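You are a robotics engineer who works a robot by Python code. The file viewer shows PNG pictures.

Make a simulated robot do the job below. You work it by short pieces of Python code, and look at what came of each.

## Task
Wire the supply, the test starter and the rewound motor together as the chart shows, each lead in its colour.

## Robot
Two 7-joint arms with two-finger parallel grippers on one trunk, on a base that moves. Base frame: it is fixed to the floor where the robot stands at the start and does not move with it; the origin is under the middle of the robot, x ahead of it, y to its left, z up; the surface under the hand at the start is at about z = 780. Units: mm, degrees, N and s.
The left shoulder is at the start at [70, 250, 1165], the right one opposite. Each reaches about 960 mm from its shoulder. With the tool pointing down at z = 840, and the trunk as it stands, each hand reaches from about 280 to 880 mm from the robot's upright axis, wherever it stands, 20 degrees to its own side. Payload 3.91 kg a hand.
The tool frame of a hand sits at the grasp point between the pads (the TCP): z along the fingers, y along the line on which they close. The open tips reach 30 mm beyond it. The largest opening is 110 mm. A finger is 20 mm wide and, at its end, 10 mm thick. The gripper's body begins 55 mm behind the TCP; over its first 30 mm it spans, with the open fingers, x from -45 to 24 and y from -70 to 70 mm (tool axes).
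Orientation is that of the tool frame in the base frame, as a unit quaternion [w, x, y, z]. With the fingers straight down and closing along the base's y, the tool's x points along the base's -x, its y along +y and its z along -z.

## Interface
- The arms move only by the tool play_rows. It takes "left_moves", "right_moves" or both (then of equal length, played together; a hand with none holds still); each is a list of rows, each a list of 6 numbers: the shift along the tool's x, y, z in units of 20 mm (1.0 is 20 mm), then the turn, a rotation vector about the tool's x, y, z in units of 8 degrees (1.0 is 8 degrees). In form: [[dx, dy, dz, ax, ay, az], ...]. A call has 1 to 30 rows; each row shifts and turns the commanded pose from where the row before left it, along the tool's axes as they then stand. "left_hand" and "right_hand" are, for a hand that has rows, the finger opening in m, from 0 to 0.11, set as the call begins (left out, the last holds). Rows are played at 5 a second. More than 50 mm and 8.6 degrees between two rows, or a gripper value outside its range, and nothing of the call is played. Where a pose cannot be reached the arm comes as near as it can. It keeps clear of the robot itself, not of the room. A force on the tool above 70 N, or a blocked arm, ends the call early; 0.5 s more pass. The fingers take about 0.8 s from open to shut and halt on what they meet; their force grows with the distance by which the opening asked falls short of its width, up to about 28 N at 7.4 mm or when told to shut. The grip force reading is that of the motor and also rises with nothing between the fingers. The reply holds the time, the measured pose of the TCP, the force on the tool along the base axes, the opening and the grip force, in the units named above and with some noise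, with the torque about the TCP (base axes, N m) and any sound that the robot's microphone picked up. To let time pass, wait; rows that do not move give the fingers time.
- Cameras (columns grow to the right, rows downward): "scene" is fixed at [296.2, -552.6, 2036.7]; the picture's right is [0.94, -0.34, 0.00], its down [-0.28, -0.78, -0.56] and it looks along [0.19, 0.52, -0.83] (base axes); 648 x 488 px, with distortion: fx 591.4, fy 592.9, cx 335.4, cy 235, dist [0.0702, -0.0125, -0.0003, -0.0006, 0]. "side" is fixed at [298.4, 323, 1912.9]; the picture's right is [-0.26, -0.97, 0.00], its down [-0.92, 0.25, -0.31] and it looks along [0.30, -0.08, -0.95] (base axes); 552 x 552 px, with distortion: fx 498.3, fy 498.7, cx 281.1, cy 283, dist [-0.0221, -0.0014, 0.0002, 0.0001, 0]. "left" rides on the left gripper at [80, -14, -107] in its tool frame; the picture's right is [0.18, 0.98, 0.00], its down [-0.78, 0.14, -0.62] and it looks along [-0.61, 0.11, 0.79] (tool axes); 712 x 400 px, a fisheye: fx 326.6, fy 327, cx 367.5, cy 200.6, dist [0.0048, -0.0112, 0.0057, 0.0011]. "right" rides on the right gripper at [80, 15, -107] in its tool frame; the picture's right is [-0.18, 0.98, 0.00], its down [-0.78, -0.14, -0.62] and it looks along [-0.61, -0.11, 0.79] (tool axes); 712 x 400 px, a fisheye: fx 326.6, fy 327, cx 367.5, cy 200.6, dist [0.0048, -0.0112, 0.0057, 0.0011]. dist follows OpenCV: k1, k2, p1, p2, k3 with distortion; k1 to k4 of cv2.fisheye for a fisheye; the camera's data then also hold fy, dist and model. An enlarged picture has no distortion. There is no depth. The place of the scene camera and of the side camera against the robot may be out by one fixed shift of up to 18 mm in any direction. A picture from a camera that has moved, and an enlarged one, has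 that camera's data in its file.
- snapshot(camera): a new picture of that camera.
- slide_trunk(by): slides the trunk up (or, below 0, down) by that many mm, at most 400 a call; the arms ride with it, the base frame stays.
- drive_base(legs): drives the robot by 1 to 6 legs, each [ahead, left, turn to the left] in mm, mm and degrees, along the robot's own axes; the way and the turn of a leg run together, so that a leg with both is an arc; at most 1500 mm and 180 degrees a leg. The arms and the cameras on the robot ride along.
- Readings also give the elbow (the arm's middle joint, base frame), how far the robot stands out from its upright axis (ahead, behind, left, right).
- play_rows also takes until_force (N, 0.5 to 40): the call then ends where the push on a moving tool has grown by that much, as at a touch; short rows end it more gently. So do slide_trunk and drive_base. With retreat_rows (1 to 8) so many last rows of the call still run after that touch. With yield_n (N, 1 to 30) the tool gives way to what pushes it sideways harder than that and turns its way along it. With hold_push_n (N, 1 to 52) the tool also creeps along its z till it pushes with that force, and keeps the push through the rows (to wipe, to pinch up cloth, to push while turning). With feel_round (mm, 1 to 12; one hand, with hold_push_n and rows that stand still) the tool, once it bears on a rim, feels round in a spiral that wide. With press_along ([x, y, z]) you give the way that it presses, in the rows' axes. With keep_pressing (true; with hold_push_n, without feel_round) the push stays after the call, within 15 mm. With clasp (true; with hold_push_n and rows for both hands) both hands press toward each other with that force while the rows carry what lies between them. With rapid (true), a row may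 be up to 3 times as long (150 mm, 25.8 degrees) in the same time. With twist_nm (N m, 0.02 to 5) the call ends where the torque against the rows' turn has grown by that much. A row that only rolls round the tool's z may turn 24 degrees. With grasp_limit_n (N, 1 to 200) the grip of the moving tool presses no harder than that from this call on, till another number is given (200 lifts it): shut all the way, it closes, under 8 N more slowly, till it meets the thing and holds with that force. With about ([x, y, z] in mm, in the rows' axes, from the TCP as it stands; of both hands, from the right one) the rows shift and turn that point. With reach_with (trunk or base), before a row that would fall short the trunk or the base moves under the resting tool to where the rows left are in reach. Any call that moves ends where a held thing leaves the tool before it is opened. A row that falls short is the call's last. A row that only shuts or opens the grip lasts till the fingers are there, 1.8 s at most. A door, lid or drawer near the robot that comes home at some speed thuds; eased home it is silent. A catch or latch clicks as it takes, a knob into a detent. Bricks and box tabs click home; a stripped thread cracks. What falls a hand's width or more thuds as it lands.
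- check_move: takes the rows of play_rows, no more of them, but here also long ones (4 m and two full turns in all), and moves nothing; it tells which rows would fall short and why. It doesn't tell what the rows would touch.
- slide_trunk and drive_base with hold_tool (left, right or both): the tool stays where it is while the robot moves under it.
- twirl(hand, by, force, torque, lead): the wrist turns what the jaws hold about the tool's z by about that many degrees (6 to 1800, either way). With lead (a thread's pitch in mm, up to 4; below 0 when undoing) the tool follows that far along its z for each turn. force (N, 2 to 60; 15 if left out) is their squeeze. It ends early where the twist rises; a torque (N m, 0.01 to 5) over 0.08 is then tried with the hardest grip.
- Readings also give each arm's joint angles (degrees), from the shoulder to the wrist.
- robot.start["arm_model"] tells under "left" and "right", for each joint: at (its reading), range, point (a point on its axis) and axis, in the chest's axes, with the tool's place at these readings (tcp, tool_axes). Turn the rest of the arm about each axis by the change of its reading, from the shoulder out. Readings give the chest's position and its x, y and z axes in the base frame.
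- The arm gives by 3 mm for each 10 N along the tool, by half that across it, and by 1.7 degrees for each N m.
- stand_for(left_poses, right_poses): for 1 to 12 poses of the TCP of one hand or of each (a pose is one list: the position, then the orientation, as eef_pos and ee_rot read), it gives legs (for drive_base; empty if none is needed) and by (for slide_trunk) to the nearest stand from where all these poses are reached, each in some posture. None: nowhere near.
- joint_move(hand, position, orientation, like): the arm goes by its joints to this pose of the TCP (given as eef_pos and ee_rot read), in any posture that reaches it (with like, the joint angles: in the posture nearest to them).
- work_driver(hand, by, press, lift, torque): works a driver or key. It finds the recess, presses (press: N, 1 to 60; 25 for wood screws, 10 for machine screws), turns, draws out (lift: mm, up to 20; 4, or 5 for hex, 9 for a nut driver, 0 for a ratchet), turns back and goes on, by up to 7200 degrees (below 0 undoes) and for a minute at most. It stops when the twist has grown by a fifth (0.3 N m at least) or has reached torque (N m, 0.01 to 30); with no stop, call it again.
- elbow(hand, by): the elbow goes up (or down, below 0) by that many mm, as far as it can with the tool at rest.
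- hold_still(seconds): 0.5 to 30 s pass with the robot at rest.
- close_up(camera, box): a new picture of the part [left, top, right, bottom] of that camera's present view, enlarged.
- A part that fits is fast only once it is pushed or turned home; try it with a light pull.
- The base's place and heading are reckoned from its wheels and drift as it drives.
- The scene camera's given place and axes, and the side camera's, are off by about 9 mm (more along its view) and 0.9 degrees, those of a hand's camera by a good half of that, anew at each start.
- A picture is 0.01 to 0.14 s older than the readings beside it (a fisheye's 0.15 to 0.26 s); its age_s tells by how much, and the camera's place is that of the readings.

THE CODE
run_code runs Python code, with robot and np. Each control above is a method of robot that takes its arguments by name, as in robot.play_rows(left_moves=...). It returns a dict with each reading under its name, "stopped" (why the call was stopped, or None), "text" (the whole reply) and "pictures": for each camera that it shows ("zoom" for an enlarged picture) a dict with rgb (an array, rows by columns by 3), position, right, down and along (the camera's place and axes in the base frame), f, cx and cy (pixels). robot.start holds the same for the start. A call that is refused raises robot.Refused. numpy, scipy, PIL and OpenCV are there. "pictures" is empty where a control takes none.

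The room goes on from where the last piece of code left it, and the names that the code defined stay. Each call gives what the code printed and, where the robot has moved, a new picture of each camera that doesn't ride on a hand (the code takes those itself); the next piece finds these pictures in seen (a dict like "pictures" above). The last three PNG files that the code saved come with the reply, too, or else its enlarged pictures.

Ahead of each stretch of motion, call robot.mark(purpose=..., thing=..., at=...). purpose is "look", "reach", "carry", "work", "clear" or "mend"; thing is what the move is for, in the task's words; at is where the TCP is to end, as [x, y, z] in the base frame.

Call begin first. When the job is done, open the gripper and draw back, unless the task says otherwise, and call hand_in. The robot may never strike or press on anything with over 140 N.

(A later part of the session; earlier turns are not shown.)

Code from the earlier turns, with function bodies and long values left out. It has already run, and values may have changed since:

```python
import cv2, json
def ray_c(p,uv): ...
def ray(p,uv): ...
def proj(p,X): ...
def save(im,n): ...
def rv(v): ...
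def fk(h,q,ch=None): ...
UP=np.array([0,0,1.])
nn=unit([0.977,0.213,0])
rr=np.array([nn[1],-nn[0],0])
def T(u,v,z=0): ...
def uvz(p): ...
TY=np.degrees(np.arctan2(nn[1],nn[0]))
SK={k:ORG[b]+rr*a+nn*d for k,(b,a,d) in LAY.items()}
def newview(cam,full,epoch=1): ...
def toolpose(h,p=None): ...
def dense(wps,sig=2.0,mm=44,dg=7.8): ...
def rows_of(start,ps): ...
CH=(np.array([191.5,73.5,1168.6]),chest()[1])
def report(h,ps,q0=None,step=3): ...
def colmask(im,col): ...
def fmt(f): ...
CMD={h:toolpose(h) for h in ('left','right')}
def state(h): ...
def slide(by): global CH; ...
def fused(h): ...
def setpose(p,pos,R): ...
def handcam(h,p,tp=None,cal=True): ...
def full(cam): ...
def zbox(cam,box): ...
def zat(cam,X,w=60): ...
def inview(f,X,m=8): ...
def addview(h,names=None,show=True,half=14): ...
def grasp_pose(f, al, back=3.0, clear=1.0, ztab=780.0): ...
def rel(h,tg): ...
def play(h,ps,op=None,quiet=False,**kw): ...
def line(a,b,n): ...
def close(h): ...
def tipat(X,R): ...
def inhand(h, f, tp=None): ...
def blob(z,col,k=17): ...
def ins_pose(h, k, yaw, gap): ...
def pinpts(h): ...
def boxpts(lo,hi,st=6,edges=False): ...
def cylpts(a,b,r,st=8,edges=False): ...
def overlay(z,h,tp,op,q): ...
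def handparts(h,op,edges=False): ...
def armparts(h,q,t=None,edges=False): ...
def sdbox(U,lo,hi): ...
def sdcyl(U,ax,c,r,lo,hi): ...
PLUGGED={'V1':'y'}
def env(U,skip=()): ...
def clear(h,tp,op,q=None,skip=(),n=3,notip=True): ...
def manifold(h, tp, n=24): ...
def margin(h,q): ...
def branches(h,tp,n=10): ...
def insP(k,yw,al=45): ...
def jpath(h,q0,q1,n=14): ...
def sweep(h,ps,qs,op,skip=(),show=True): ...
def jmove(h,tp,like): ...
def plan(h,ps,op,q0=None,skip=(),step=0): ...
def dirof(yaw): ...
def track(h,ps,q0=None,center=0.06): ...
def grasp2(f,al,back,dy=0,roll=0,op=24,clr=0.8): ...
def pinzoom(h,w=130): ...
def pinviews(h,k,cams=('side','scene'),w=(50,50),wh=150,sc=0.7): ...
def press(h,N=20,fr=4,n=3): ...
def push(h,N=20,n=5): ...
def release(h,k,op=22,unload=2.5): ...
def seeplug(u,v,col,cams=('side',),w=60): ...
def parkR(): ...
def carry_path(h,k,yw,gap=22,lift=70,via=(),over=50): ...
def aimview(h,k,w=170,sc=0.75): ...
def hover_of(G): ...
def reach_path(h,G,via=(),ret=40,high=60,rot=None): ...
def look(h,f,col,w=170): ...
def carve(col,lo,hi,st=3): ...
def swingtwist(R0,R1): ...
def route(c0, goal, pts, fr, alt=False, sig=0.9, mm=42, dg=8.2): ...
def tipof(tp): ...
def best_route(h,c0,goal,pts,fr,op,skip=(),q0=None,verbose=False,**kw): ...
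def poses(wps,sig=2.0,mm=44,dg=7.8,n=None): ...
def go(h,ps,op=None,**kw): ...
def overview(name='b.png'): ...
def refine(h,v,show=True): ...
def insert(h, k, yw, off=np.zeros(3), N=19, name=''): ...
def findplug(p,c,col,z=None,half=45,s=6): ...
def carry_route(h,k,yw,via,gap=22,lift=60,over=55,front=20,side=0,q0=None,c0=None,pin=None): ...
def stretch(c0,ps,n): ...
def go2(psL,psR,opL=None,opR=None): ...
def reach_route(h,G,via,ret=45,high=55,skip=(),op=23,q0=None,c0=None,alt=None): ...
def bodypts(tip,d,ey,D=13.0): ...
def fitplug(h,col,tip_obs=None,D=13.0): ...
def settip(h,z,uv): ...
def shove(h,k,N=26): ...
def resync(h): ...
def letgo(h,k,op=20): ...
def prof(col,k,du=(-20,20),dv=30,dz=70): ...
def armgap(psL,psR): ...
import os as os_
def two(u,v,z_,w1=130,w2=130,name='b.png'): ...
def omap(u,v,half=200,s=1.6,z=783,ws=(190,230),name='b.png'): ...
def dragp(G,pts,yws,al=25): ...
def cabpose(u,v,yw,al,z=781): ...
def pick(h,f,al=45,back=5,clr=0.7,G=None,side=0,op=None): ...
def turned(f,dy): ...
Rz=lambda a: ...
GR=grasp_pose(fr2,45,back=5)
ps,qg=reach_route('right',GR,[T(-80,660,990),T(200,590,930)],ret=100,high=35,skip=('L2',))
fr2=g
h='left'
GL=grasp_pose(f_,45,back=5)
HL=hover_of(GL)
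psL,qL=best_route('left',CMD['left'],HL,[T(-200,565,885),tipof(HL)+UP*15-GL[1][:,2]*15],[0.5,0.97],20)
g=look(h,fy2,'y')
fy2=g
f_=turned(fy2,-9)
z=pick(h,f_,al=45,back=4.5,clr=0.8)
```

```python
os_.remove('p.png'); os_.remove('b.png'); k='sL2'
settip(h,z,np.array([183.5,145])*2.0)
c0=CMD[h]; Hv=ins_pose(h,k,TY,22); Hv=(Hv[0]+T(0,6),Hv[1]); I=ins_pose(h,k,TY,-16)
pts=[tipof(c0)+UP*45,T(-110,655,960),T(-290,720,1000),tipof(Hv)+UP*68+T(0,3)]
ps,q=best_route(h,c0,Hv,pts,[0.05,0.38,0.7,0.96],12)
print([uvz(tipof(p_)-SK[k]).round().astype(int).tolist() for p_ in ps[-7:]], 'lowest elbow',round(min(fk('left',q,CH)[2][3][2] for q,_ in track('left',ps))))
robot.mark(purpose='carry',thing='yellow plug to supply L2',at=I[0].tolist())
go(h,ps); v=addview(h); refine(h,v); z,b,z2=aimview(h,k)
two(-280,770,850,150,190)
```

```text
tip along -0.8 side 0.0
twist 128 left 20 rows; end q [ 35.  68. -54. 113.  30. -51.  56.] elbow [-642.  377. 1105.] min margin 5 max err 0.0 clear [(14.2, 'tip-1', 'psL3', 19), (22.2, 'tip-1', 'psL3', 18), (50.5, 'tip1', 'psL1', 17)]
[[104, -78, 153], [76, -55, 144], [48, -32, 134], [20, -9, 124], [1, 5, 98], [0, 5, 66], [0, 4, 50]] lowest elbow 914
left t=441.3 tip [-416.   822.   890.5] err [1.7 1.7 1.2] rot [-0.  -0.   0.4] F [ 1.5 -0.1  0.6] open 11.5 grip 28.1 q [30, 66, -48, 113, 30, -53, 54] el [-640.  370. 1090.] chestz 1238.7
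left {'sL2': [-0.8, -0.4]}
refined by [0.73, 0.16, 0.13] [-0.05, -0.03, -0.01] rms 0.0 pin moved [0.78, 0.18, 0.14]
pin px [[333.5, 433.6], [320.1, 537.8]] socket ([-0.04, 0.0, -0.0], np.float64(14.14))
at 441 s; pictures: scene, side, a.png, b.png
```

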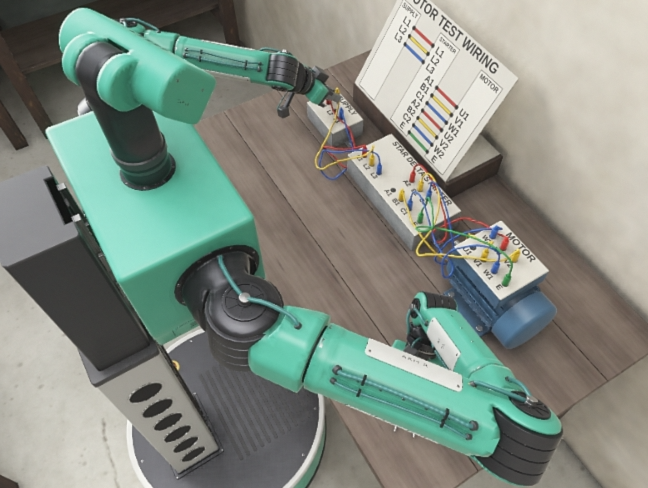

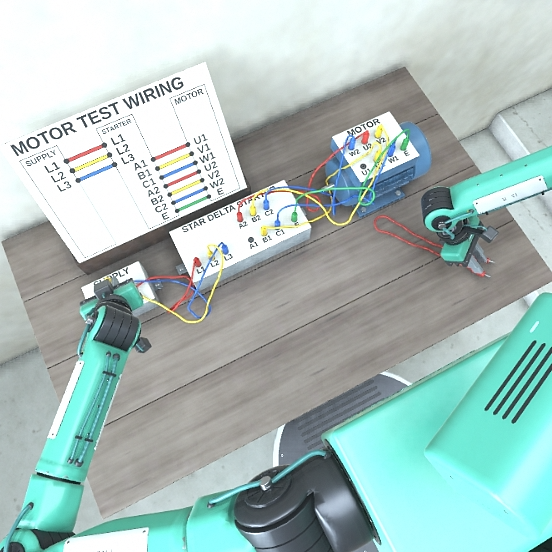

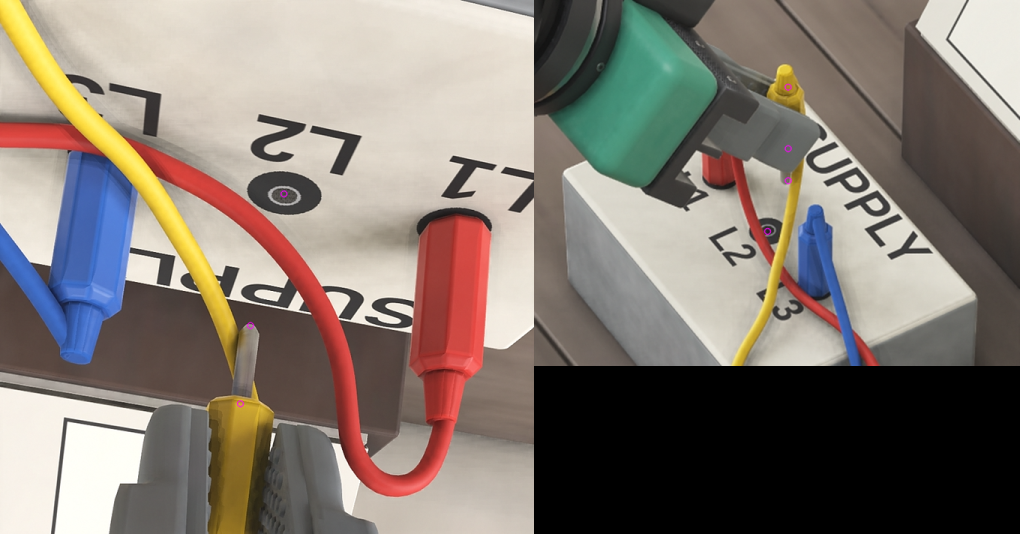

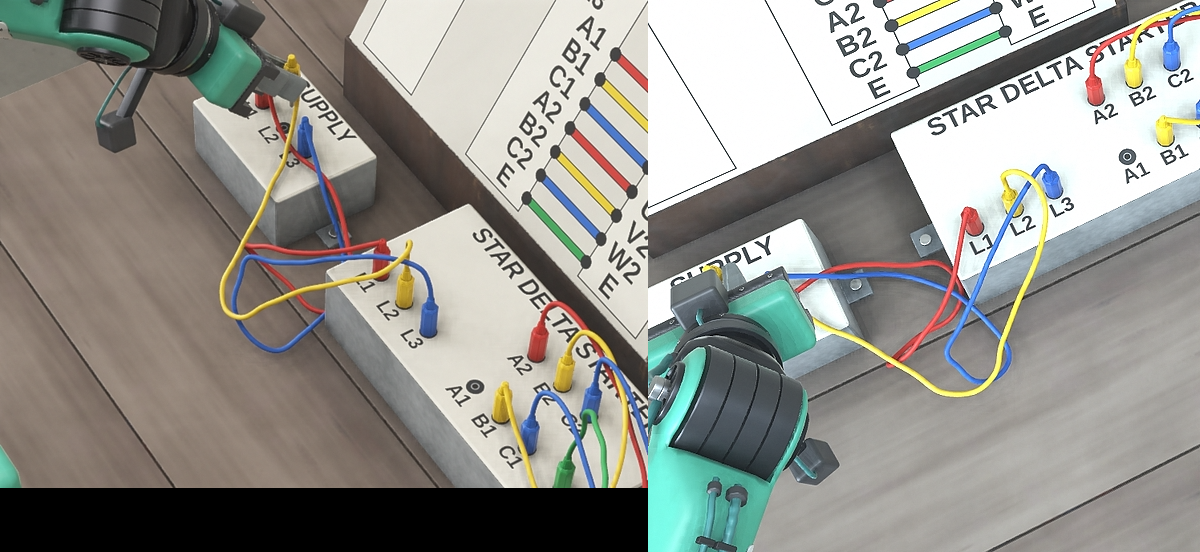

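```python
settip(h,z,np.array([250.3,323])/0.75)
def carve2(col,zs,c,lo,hi,st=1.0):
    U=np.stack(np.meshgrid(*[np.arange(l,h_,st) for l,h_ in zip(lo,hi)],indexing='ij'),-1).reshape(-1,3); X=c+U[:,:1]*rr+U[:,1:2]*nn+U[:,2:]*UP; ok=np.ones(len(U),bool)
    for z_ in zs:
        m=colmask(z_['rgb'],col); uv=np.round(proj(z_,X)).astype(int); H,W=m.shape
        ins=(uv[:,0]>=0)&(uv[:,0]<W)&(uv[:,1]>=0)&(uv[:,1]<H); hit=np.zeros(len(U),bool); hit[ins]=m[uv[ins,1],uv[ins,0]]>0; ok&=hit
    return U[ok]
print('pin',uvz(pinpts(h)-SK[k]) if False else [uvz(x-SK[k]).round(1).tolist() for x in pinpts(h)])
for col in 'yr':
    U=carve2(col,(z,z2),SK[k],(-30,-50,0),(60,40,80))
    print(col,[(u0,np.median(U[np.abs(U[:,0]-u0)<2],0)[1:].round().tolist()) for u0 in range(-28,60,4) if (np.abs(U[:,0]-u0)<2).any()])
zz=zat(h,pinpts(h)[1]+UP*15,260); z3=zat('scene',SK[k]+UP*40,40); z4=zat('side',SK[k]+UP*60,50)
save(np.hstack([cv2.resize(zz['rgb'],(500,500)),cv2.resize(z3['rgb'],(664,500)),cv2.resize(z4['rgb'],(500,500))]),'a.png')
```

```text
tip along 0.2 side -0.0
pin [[2.3, 7.7, 23.5], [2.2, 7.7, 39.5], [2.2, 7.7, 69.5]]
y [(-4, [17.0, 54.0]), (0, [11.0, 61.0]), (4, [10.0, 60.0]), (8, [7.0, 23.0]), (12, [3.0, 20.0]), (16, [-1.0, 16.0]), (20, [-6.0, 13.0]), (24, [-10.0, 11.0]), (28, [-14.0, 10.0]), (32, [-18.0, 8.0]), (36, [-21.0, 8.0]), (40, [-26.0, 7.0]), (44, [-31.0, 5.0]), (48, [-36.0, 5.0])]
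r [(-28, [-5.0, 11.0]), (-24, [-11.0, 18.0]), (-12, [-10.0, 31.0]), (-8, [-14.0, 30.0]), (-4, [-8.0, 21.0]), (0, [-8.0, 16.0]), (4, [-9.0, 13.0]), (8, [-9.0, 11.0]), (12, [-9.0, 9.0]), (16, [-10.0, 8.0]), (20, [-11.0, 8.0]), (24, [-7.0, 3.0]), (28, [-8.0, 2.0]), (36, [-10.0, 5.0]), (40, [-8.0, 3.0]), (44, [-8.0, 3.0]), (48, [-7.0, 3.0]), (52, [-6.0, 3.0])]
at 441 s; pictures: a.png
```

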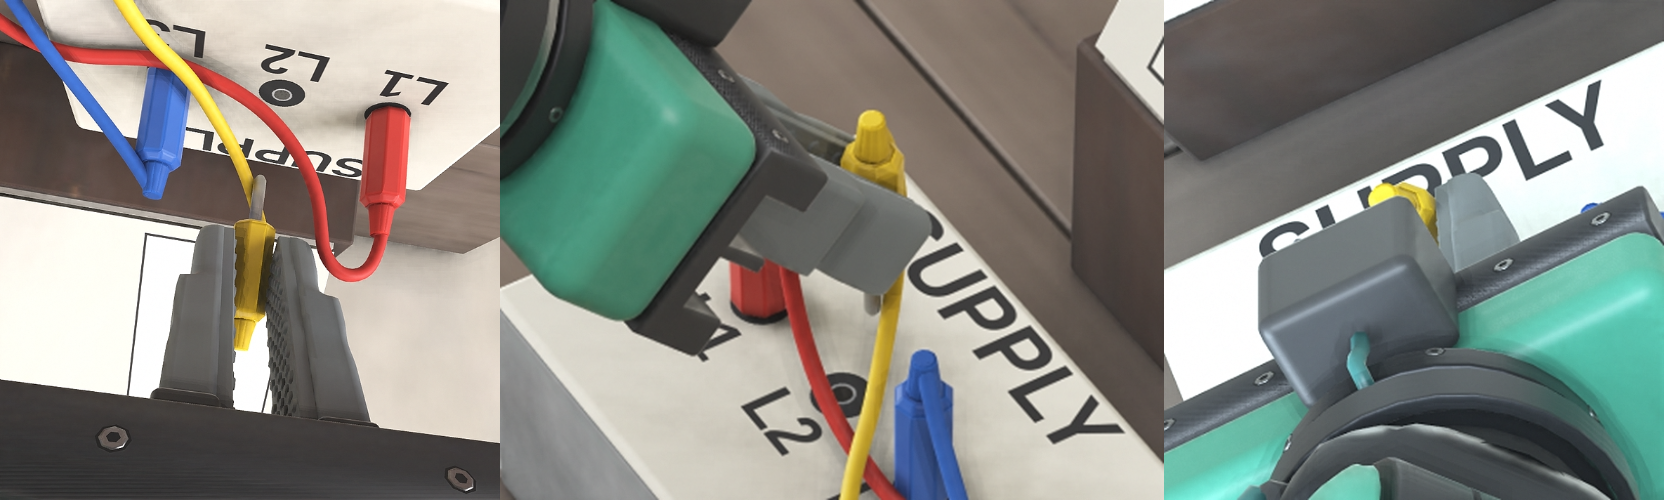

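```python
c0=CMD[h]; X=pinpts(h); dlt=(SK[k]-X[0])*[1,1,0]+UP*(SK[k][2]+1.5-X[0][2]); top=(c0[0]+dlt,c0[1])
robot.mark(purpose='work',thing='yellow plug into socket sL2 (supply L2)',at=(top[0]-UP*17.5).tolist())
ps=[(c0[0]+dlt*[0.2,0.2,0.4],c0[1]),(c0[0]+dlt*[0.6,0.6,0.8],c0[1]),top]
play(h,ps); v=addview(h); refine(h,v); z,b,z2=aimview(h,k,w=190)
print('pin',[uvz(x-SK[k]).round(1).tolist() for x in pinpts(h)])
for col in 'yr':
    U=carve2(col,(z,z2),SK[k],(-30,-50,0),(60,40,40))
    print(col,[(u0,np.median(U[np.abs(U[:,0]-u0)<2],0)[1:].round().tolist()) for u0 in range(-28,40,4) if (np.abs(U[:,0]-u0)<2).any()])
```

```text
left t=442.3 tip [-420.4  814.6  869.6] err [-0.4  2.   2.3] rot [-0.  -0.   0.4] F [0.5 0.1 2.6] open 11.5 grip 27.7 q [28, 66, -48, 112, 27, -50, 56] el [-638.  362. 1084.] chestz 1238.7
left {}
pin px [[367.0, 354.4], [354.6, 451.0]] socket None
pin [[-2.7, -0.3, 1.9], [-2.7, -0.3, 17.9], [-2.7, -0.4, 47.9]]
y [(-12, [14.0, 22.0]), (-8, [9.0, 33.0]), (-4, [7.0, 36.0]), (0, [7.0, 32.0]), (4, [5.0, 9.0]), (8, [1.0, 8.0]), (12, [-2.0, 6.0]), (16, [-6.0, 5.0]), (20, [-9.0, 4.0]), (24, [-13.0, 3.0]), (28, [-17.0, 2.0]), (32, [-21.0, 2.0]), (36, [-25.0, 2.0])]
r [(-28, [1.0, 36.0]), (-12, [-8.0, 6.0]), (-8, [-8.0, 5.0]), (-4, [-8.0, 3.0]), (0, [-9.0, 2.0]), (4, [-9.0, 2.0]), (8, [-10.0, 1.0]), (12, [-10.0, 1.0]), (16, [-11.0, 1.0]), (20, [-12.0, 2.0]), (28, [-9.0, 1.0]), (32, [-9.0, 1.0]), (36, [-8.0, 1.0])]
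at 442 s; pictures: scene, side, a.png
```

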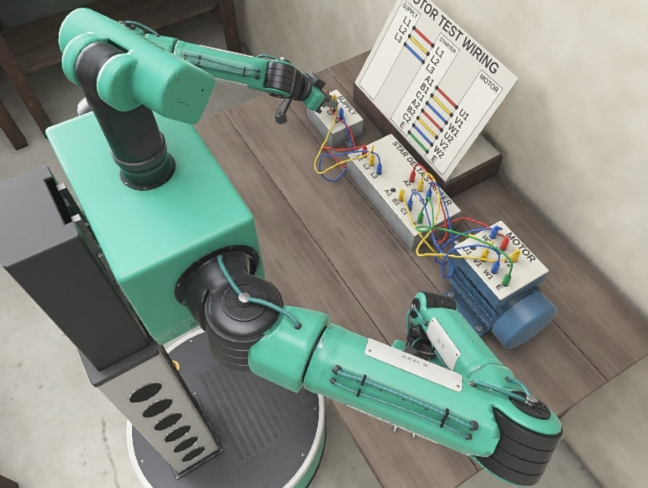

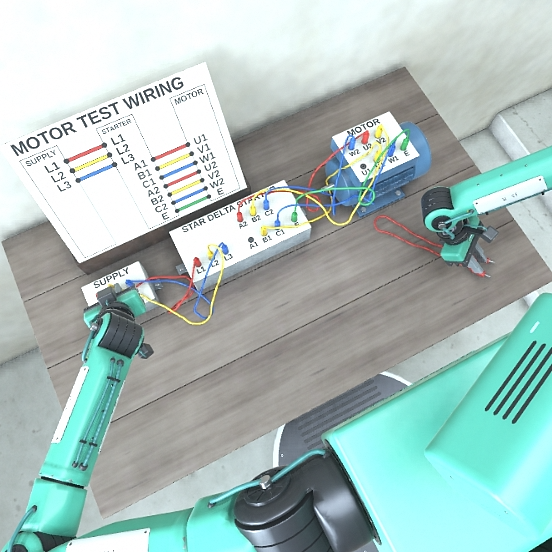

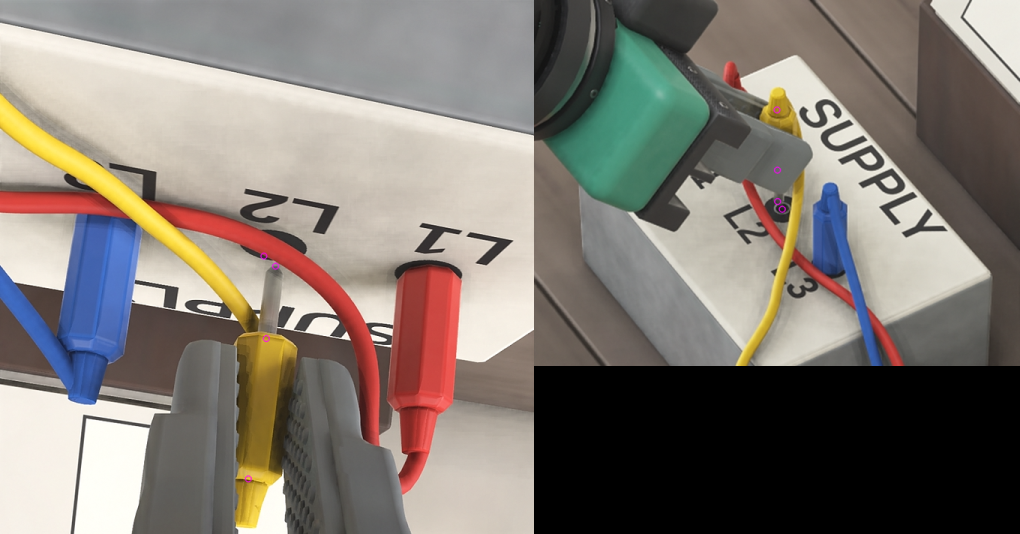

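```python
zc=zat(h,SK[k]+UP*6,100); z5=zat('scene',SK[k]+UP*8,26)
save(np.hstack([zc['rgb'],cv2.resize(z5['rgb'],(946,712))]),'a.png'); print(zc['rgb'].shape, proj(zc,np.vstack([SK[k],SK['sL1'],pinpts(h)])).round(), (proj(z5,np.vstack([SK[k],pinpts(h)]))*712/488+[712,0]).round())
```

```text
(712, 712, 3) [[368. 309.]
 [772. 383.]
 [399. 336.]
 [375. 527.]
 [327. 897.]] [[1200.  415.]
 [1186.  391.]
 [1185.  295.]
 [1184.  111.]]
at 442 s; pictures: a.png
```

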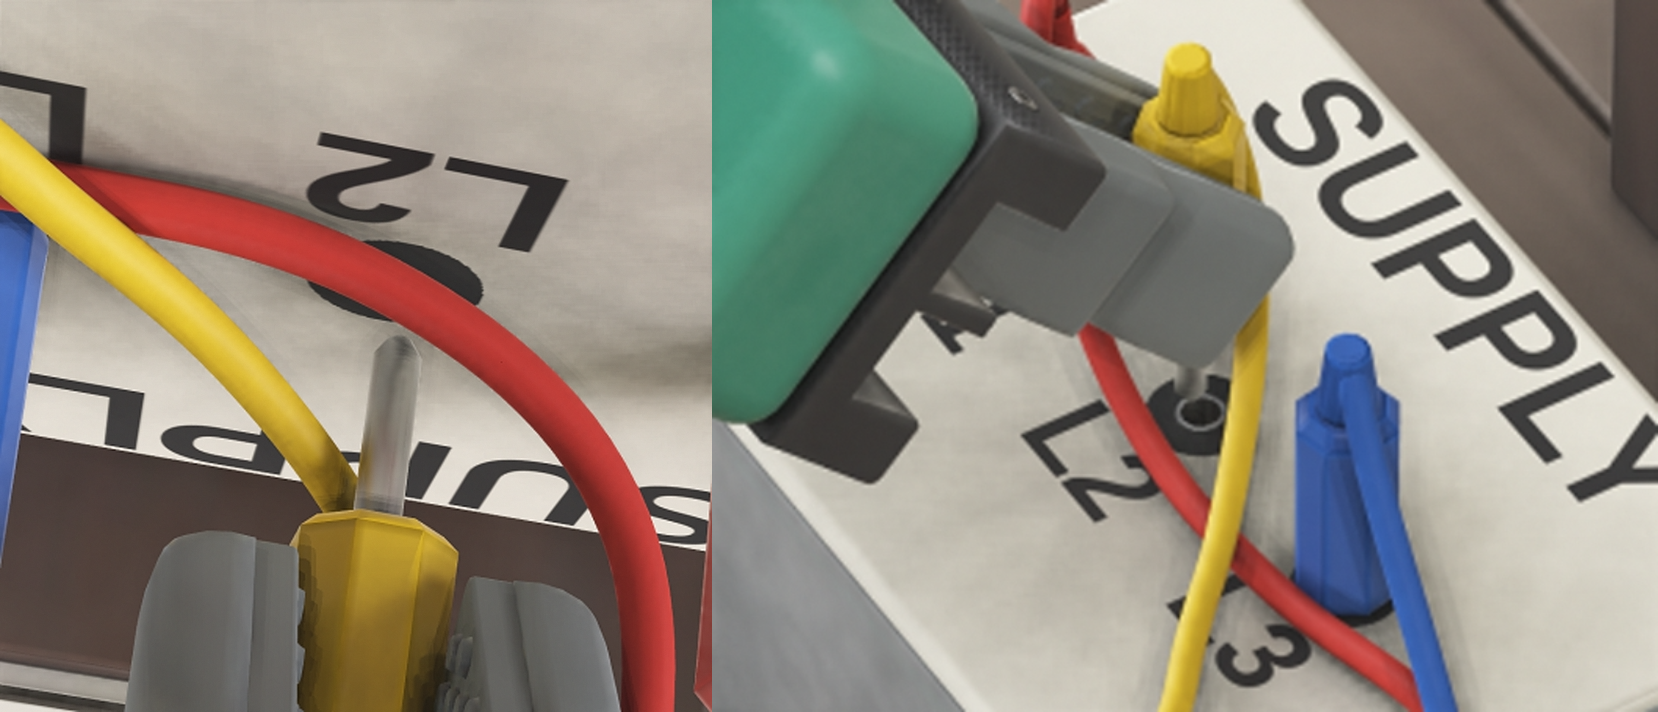

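```python
v=newview(h,handcam(h,fused(h)[2],cal=False)); v['obs'][k]=ray_c(zc,np.array([[395.5,280.5]]))[0]; refine(h,v)
zc=zat(h,SK[k]+UP*6,100); z5=zat('scene',SK[k]+UP*8,26)
print('pin',[uvz(x-SK[k]).round(1).tolist() for x in pinpts(h)]); print((proj(z5,np.vstack([SK[k],pinpts(h)]))*712/488+[712,0]).round())
for col in 'yr':
    U=carve2(col,(zc,z5),SK[k],(-20,-30,0),(36,30,30),0.5)
    print(col,[(u0,np.mean(U[np.abs(U[:,0]-u0)<1],0)[1:].round(1).tolist()) for u0 in range(-16,36,3) if (np.abs(U[:,0]-u0)<1).any()])
os_.remove('a.png') if os_.path.exists('a.png') else None
save(np.zeros((8,8,3),np.uint8),'n.png')
```

```text
refined by [1.69, 0.85, 2.3] [-0.05, -0.08, -0.03] rms 0.01 pin moved [1.76, 0.91, 2.33]
pin [[-1.0, 0.6, 4.2], [-1.0, 0.5, 20.2], [-1.0, 0.5, 50.2]]
[[1200.  415.]
 [1199.  383.]
 [1199.  287.]
 [1197.  103.]]
y [(-10, [13.8, 23.0]), (-7, [10.8, 27.5]), (-4, [10.3, 28.6]), (-1, [8.9, 11.8]), (2, [7.1, 14.2]), (5, [4.2, 13.3]), (8, [1.8, 11.5]), (11, [-0.7, 10.0]), (14, [-3.2, 8.7]), (17, [-5.8, 7.8]), (20, [-8.3, 7.1]), (23, [-11.0, 6.5]), (26, [-14.1, 6.1]), (29, [-16.2, 4.1])]
r [(-10, [-8.9, 9.2]), (-7, [-9.4, 8.7]), (-4, [-9.7, 7.3]), (-1, [-9.9, 6.1]), (2, [-10.1, 5.1]), (5, [-10.2, 4.3]), (8, [-10.3, 3.7]), (11, [-10.5, 3.4]), (14, [-10.6, 3.2]), (17, [-11.6, 3.8]), (20, [-12.5, 4.6]), (23, [-8.1, 1.0]), (26, [-9.3, 0.7])]
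at 442 s; pictures: n.png
```

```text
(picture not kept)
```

```python
os_.remove('n.png') if os_.path.exists('n.png') else None
r,d=insert(h,k,0,off=T(0.2,0.1),name='yellow',N=22)
zc=zat(h,SK[k]+UP*12,170); z5=zat('scene',SK[k]+UP*15,36)
save(np.hstack([cv2.resize(zc['rgb'],(560,560)),cv2.resize(z5['rgb'],(744,560))]),'a.png')
```

```text
stopped in row 12  heard snap pin-socket [ -0.2   0.3 -15.3]
left t=445.2 tip [-417.3  814.6  852. ] err [1.2 2.1 0.3] rot [ 0.1 -1.1 -0.3] F [2.  2.4 2.7] open 11.5 grip 28.0 q [25, 65, -48, 111, 24, -48, 57] el [-634.  362. 1073.] chestz 1238.4
at 445 s; pictures: scene, side, a.png
```

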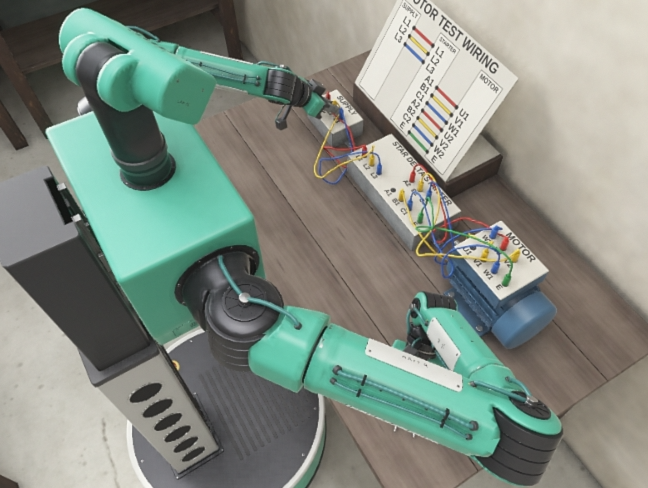

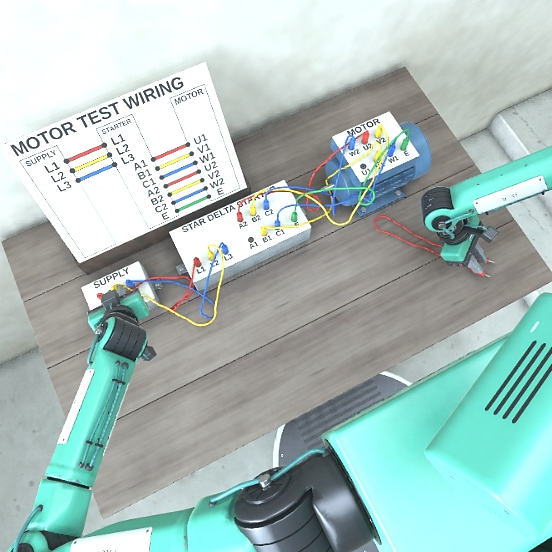

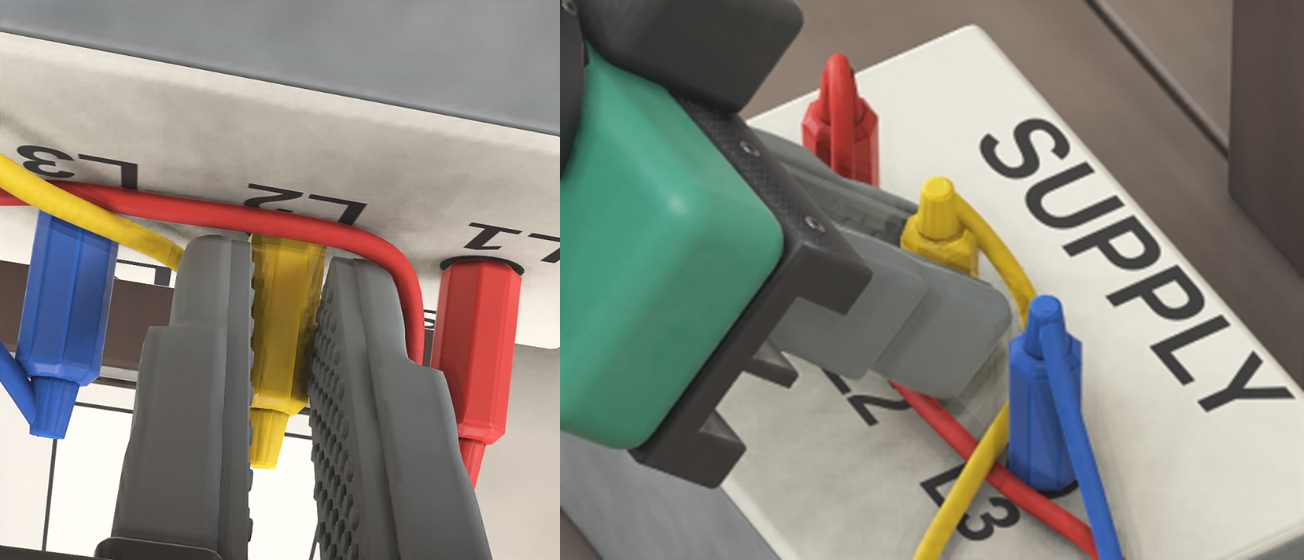

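```python
PLUGGED['sL2']='y'; letgo(h,'sL2',17); resync(h)
c0=CMD[h]; zt=c0[1][:,2]
ws=[c0,(c0[0]-zt*60,c0[1]),(c0[0]-zt*120+T(-10,0,5),c0[1]),tipat(T(-520,680,1000),rv(UP*np.radians(-15))@c0[1])]
ps=poses(ws,sig=0.8,mm=28,dg=8); plan(h,ps,17,None,('sL2',)); print([uvz(tipof(p_)-SK[k]).round().astype(int).tolist() for p_ in ps])
robot.mark(purpose='clear',thing='yellow plug in supply L2',at=ps[-1][0].tolist())
go(h,ps)
two(-310,790,860,140,180)
h='right'; g=look(h,fr2,'r')
for col in 'ybg':
    U=carve(col,(140,700,900),(230,830,1090),2.5)-uvz(SK['U1'])
    print(col,[(u0,np.median(U[np.abs(U[:,0]-u0)<2.5],0)[1:].round().tolist()) for u0 in range(-35,50,10) if (np.abs(U[:,0]-u0)<2.5).any()])
z5=zat('scene',SK['U1']+UP*20,80); z6=zat('side',SK['U1']+UP*20,110); save(np.hstack([np.pad(z5['rgb'],((0,64),(0,0),(0,0))),z6['rgb']]),'a.png')
```

```text
left t=446.6 tip [-416.9  813.7  852.6] err [1.6 1.3 0.9] rot [ 0.2 -1.  -0.2] F [1.3 1.1 2.7] open 17.8 grip 0.1 q [25, 65, -48, 111, 24, -48, 56] el [-637.  364. 1075.] chestz 1238.7 None
left 11 rows; end q [ 11. 115. -45. 125.  46.  -6.  52.] elbow [-648.  256. 1390.] min margin 14 max err 0.0 clear [(8.4, 'tip-1', 'psL3', 0), (20.2, 'tip-1', 'psL3', 1), (41.5, 'tip-1', 'psL3', 2)]
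[[0, -11, 21], [0, -26, 36], [0, -45, 54], [-3, -62, 73], [-8, -80, 92], [-20, -94, 109], [-40, -105, 121], [-59, -114, 134], [-79, -124, 146], [-95, -132, 156], [-102, -136, 161]]
left t=449.3 tip [-520.4  680.9  997.8] err [-0.2  1.3 -1.7] rot [-0.2  1.3  0.5] F [ 0.4 -0.6  0. ] open 17.6 grip 0.0 q [10, 115, -44, 125, 53, -7, 46] el [-647.  256. 1389.] chestz 1237.9
right uvz [357.4 490.4 786.5] yaw -131.6 w 12.9 l 30.0
y [(-35, [16.0, -17.0]), (-25, [9.0, -2.0]), (-15, [11.0, 13.0]), (-5, [-39.0, 0.0]), (5, [-24.0, 10.0]), (15, [26.0, -12.0]), (25, [1.0, 23.0]), (35, [1.0, 18.0]), (45, [9.0, 5.0])]
b [(-35, [-29.0, -5.0]), (-25, [-45.0, -22.0]), (-15, [-61.0, 3.0]), (-5, [-64.0, 10.0]), (5, [-66.0, 8.0]), (15, [-64.0, -5.0]), (25, [-61.0, 0.0]), (35, [-61.0, 3.0]), (45, [-64.0, -2.0])]
g [(-35, [-54.0, 65.0]), (-25, [-48.0, 68.0]), (-15, [-44.0, 73.0]), (-5, [-36.0, 73.0]), (5, [-29.0, 73.0]), (15, [-26.0, 77.0]), (25, [-23.0, 80.0]), (35, [-49.0, 120.0]), (45, [-41.0, 118.0])]
at 449 s; pictures: scene, side, b.png, a.png
```

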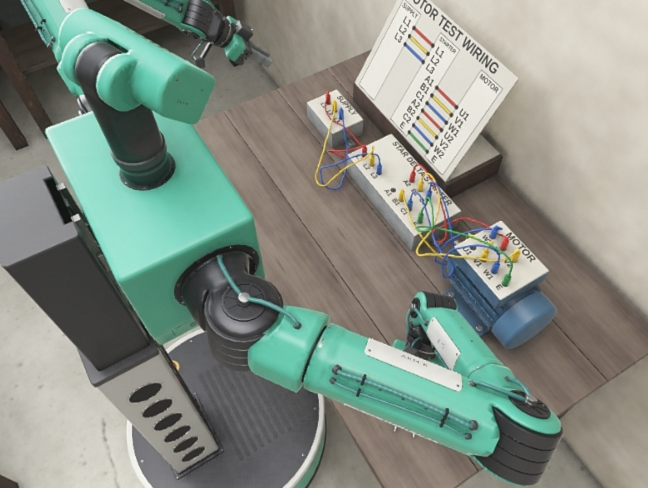

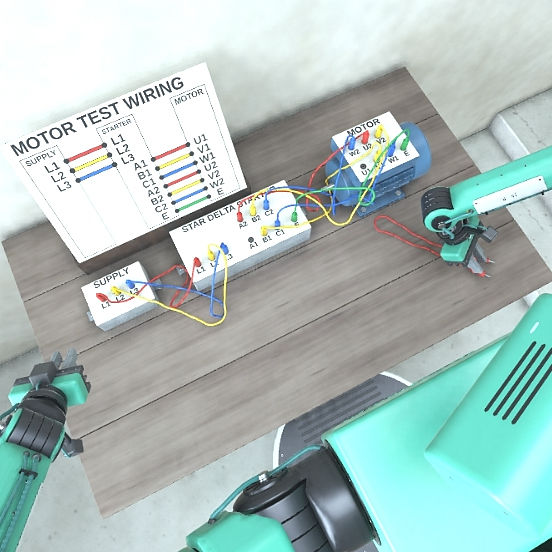

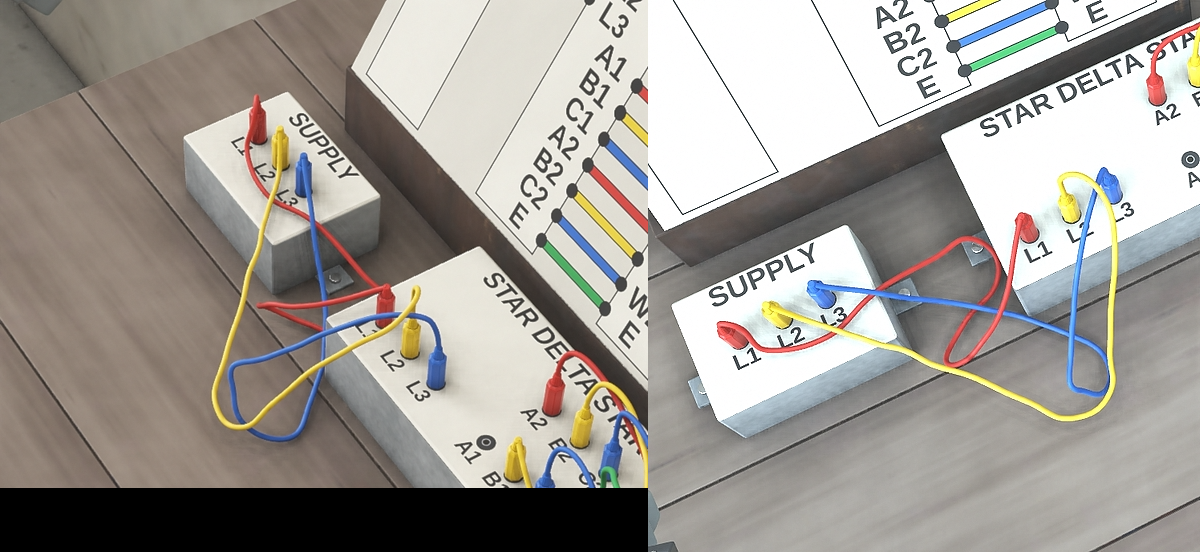

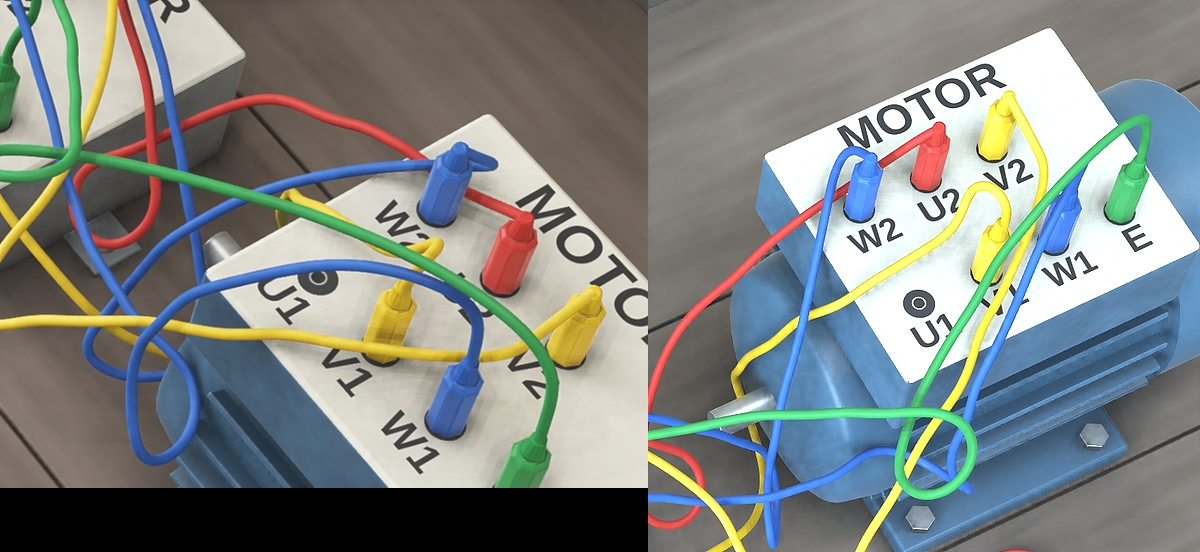

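```python
def cloudplot(k,lo,hi,cols='ybgr',st=1.5,s=3,name='a.png',extra=None):
    c=uvz(SK[k]); Wd=int((hi[0]-lo[0])*s); Hv_=int((hi[1]-lo[1])*s); Hz=int((hi[2]-lo[2])*s)
    top=np.full((Hv_,Wd,3),255,np.uint8); fr=np.full((Hz,Wd,3),245,np.uint8); sd=np.full((Hz,Hv_,3),235,np.uint8); CL={'y':(220,190,0),'b':(30,80,220),'g':(20,160,60),'r':(220,40,40)}; out={}
    for im,(a,b_) in ((top,(0,1)),(fr,(0,2)),(sd,(1,2))):
        for x in range(-300,300,20):
            cv2.line(im,(int((x-lo[a])*s),0),(int((x-lo[a])*s),2000),(150,150,150) if x==0 else (220,220,220),1); cv2.line(im,(0,int((hi[b_]-x)*s)),(2000,int((hi[b_]-x)*s)),(150,150,150) if x==0 else (220,220,220),1)
            cv2.putText(im,str(x),(int((x-lo[a])*s)-10,10),0,0.35,(0,0,0),1); cv2.putText(im,str(x),(0,int((hi[b_]-x)*s)+4),0,0.35,(0,0,0),1)
    for col in cols:
        U=carve(col,c+lo,c+hi,st)-c; out[col]=U
        for im,(a,b_) in ((top,(0,1)),(fr,(0,2)),(sd,(1,2))):
            for p in U: cv2.circle(im,(int((p[a]-lo[a])*s),int((hi[b_]-p[b_])*s)),1,CL[col],-1)
    H=max(Hv_,Hz); pad=lambda i:np.pad(i,((0,H-i.shape[0]),(0,6),(0,0)))
    save(np.hstack([pad(top),pad(fr),pad(sd)]),name); return out
CLD=cloudplot('U1',np.array([-90,-130,-40]),np.array([90,50,130]))
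```

```text
at 449 s; pictures: a.png
```

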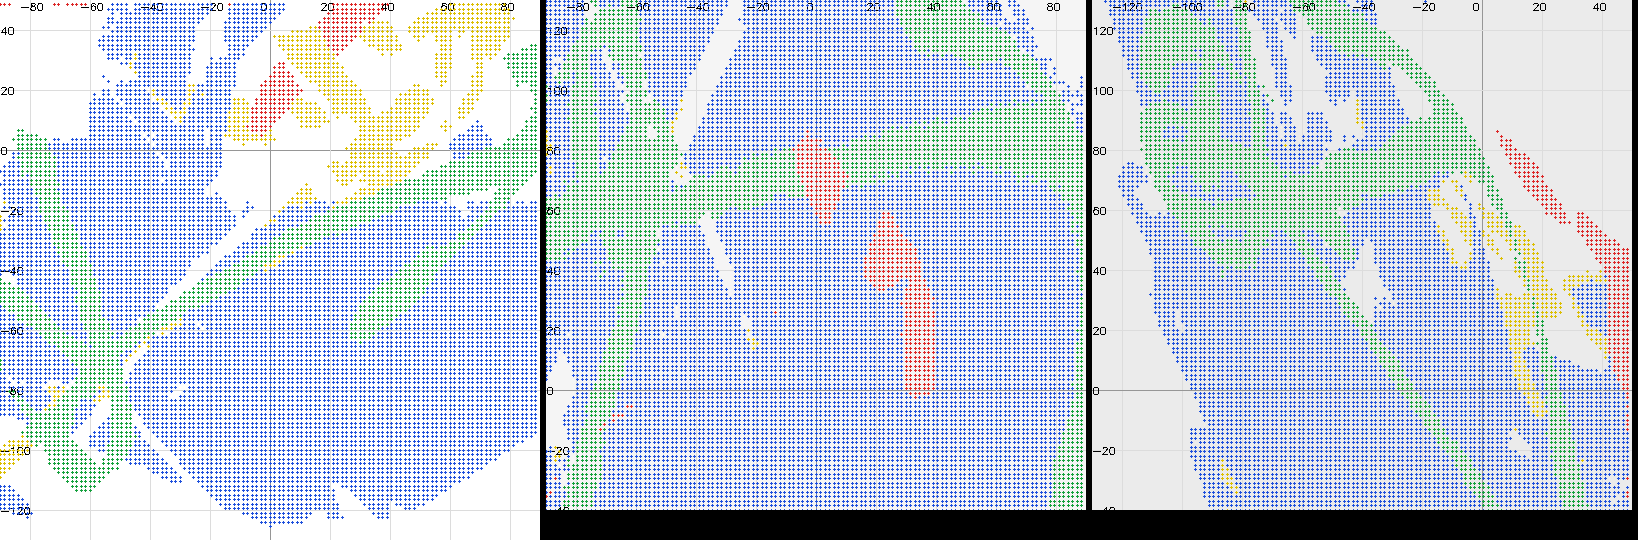

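```python
def tripoly(A,B,za,zb,c):
    B=np.array(B,float)-[648,0]; Bd=np.vstack([np.linspace(B[i],B[i+1],40) for i in range(len(B)-1)]); Db=ray(zb,Bd); out=[]
    for a in A:
        da=ray(za,np.array([a],float))[0]; n=np.cross(da,Db); n/=np.linalg.norm(n,axis=1)[:,None]; e=n@(zb['position']-za['position'])
        sol=[]
        for i in np.where(np.sign(e[1:])!=np.sign(e[:-1]))[0]:
            t=np.linalg.lstsq(np.c_[da,-Db[i]],zb['position']-za['position'],rcond=None)[0]; sol.append(uvz(za['position']+da*t[0]-c).round().astype(int).tolist())
        out.append(sol)
    return out
c=SK['U1']
print('g',tripoly([(553,380),(520,325),(440,275),(330,220),(200,180),(80,155),(0,148)],[(1143,160),(1145,120),(1100,140),(1040,205),(980,290),(940,350),(910,415),(903,460),(925,495),(965,480),(972,440)],z5,z6,c))
print('b',tripoly([(477,320),(450,285),(380,265),(290,268),(200,288),(150,335),(132,400)],[(1076,175),(1050,230),(1020,300),(990,360),(965,420),(953,460),(968,490)],z5,z6,c))
print('yV2',tripoly([(560,325),(510,352),(420,352),(300,335),(150,325),(0,322)],[(1012,100),(1040,150),(1042,200),(1020,265),(985,335),(950,405),(905,480),(862,550)],z5,z6,c))
print('yV1',tripoly([(420,258),(440,243),(410,252),(360,235),(300,197)],[(1003,225),(1005,198),(980,185),(950,225),(880,275),(800,320),(740,370)],z5,z6,c))
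print('bW2',tripoly([(420,163),(300,178),(200,230),(100,320)],[(870,158),(850,152),(830,190),(810,290),(785,400),(772,540)],z5,z6,c))
print({k_:uvz(SK[k_]-c).round().tolist() for k_ in ('V1','W1','W2','U2')})
save(np.zeros((8,8,3),np.uint8),'n.png')
```

```text
g [[[97, 1, 67], [95, 5, 61]], [], [[63, -30, 112], [51, -11, 79]], [[16, -27, 79]], [[-24, -47, 68]], [[-57, -70, 60]], [[-71, -94, 65], [-58, -107, 92]]]
b [[], [], [[38, -24, 78]], [[16, -40, 61]], [[-5, -54, 32]], [[-14, -61, -4]], [[-10, -66, -38]]]
yV2 [[[70, 38, 33]], [[68, 20, 27]], [[50, -3, 23]], [[19, -26, 12]], [[-22, -53, -16]], []]
yV1 [[[33, 3, 53], [25, 16, 32]], [], [[31, 0, 57], [21, 15, 32]], [[-1, 16, 13]], [[-34, 22, -10]]]
bW2 [[[-15, 56, 8]], [[-39, 26, -8]], [[-58, 4, -49]], [[-71, -22, -107]]]
{'V1': [34.0, -0.0, 0.0], 'W1': [68.0, -1.0, 0.0], 'W2': [0.0, 53.0, 0.0], 'U2': [34.0, 53.0, 0.0]}
at 449 s; pictures: n.png
```

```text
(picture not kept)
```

```python
os_.remove('n.png') if os_.path.exists('n.png') else None
fr2=g; h='right'; k='U1'
robot.mark(purpose='reach',thing='plug of the red lead (starter A1 - motor U1)',at=grasp_pose(fr2,45,back=5)[0].tolist())
z=pick(h,fr2,al=45,back=5,clr=1.0,op=21.6)
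c0=CMD[h]; Hv=ins_pose(h,k,TY,22); I=ins_pose(h,k,TY,-16)
pts=[tipof(c0)+UP*55,T(275,625,1010),tipof(Hv)+UP*82+T(10,-55),tipof(Hv)+UP*72+T(-2,-3)]
ps,q=best_route(h,c0,Hv,pts,[0.03,0.6,0.92,1.0],12,verbose=True,mm=36)
print([uvz(tipof(p_)-SK[k]).round().astype(int).tolist() for p_ in ps[-9:]]); print(robot.check_move(right_moves=rows_of(c0,ps))['text'])
```

```text
Fz 0.4 corner 780.6 pin [20.7  0.  52.2]
right t=450.8 tip [358.6 487.6 786.7] err [ 1.9 -0.3 -3.5] rot [ 0.1 -0.1  0.1] F [-0.9 -0.3 -0.3] open 11.5 grip 28.0 q [79, 54, -128, 114, -95, 91, -152] el [ 534.  511. 1177.] chestz 1238.0
[[346.9, 274.1], [368.1, 434.4], [409.3, 747.5]]
   option 49 17 [  91.   52. -105.  128. -144.   72.  -92.] err 0.0 lowest elbow 1185 margin 5
twist 49 right 17 rows; end q [  91.   52. -105.  128. -144.   72.  -92.] elbow [ 528.  526. 1236.] min margin 5 max err 0.0 clear [(15.8, 'tip-1', 'pV1', 16), (23.9, 'tip-1', 'pV1', 15), (49.5, 'tip-1', 'pV1', 14)]
[[94, -164, 54], [74, -138, 74], [53, -111, 94], [32, -84, 114], [12, -54, 130], [1, -19, 125], [-1, -3, 95], [0, -2, 67], [0, -1, 52]]
every row is in reach
at 451 s; pictures: scene, side, p.png
```

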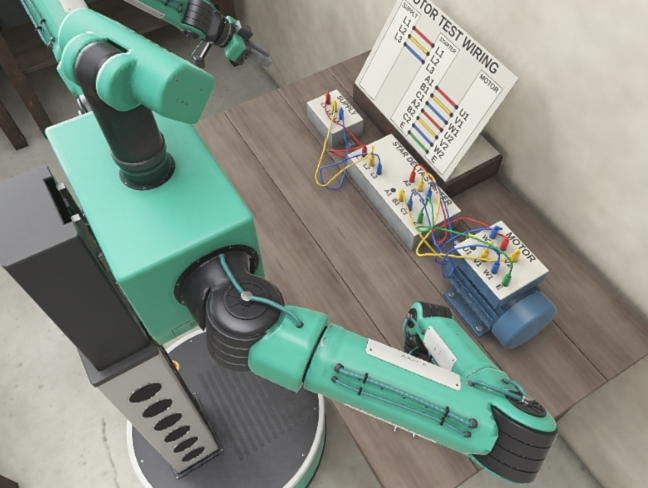

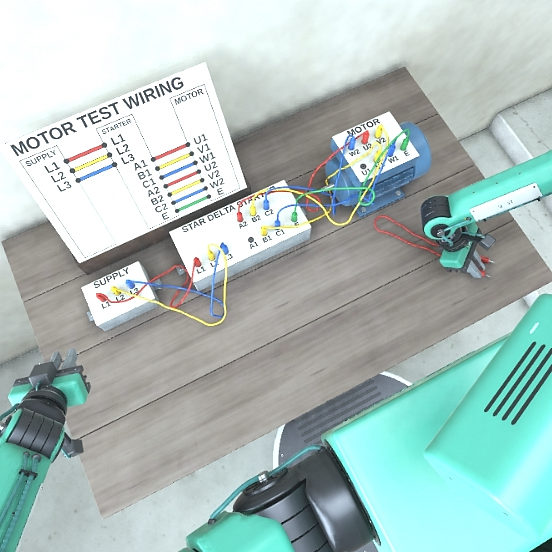

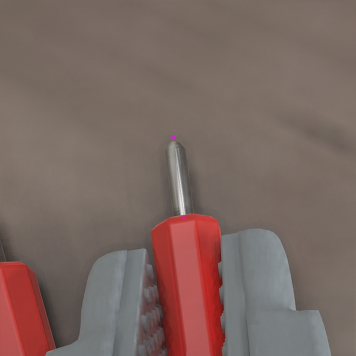

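```python
os_.remove('p.png'); settip(h,z,np.array([175,141])*2.0)
I=ins_pose(h,k,TY,-16)
robot.mark(purpose='carry',thing='red plug to motor U1',at=I[0].tolist())
go(h,ps); v=addview(h); refine(h,v); z,b,z2=aimview(h,k)
omap(230,660,280,1.1,ws=(260,300))
```

```text
tip along -1.1 side 0.2
right t=454.7 tip [ 182.9  788.2 1006.5] err [ 3.   0.5 -0.4] rot [ 0.4 -0.   0.2] F [-0.1 -0.4 -0.6] open 11.5 grip 28.5 q [93, 53, -107, 128, -145, 71, -91] el [ 531.  520. 1242.] chestz 1237.3
right {}
pin px [[357.9, 422.6], [372.3, 536.9]] socket None
at 463 s; pictures: scene, side, a.png, b.png
```

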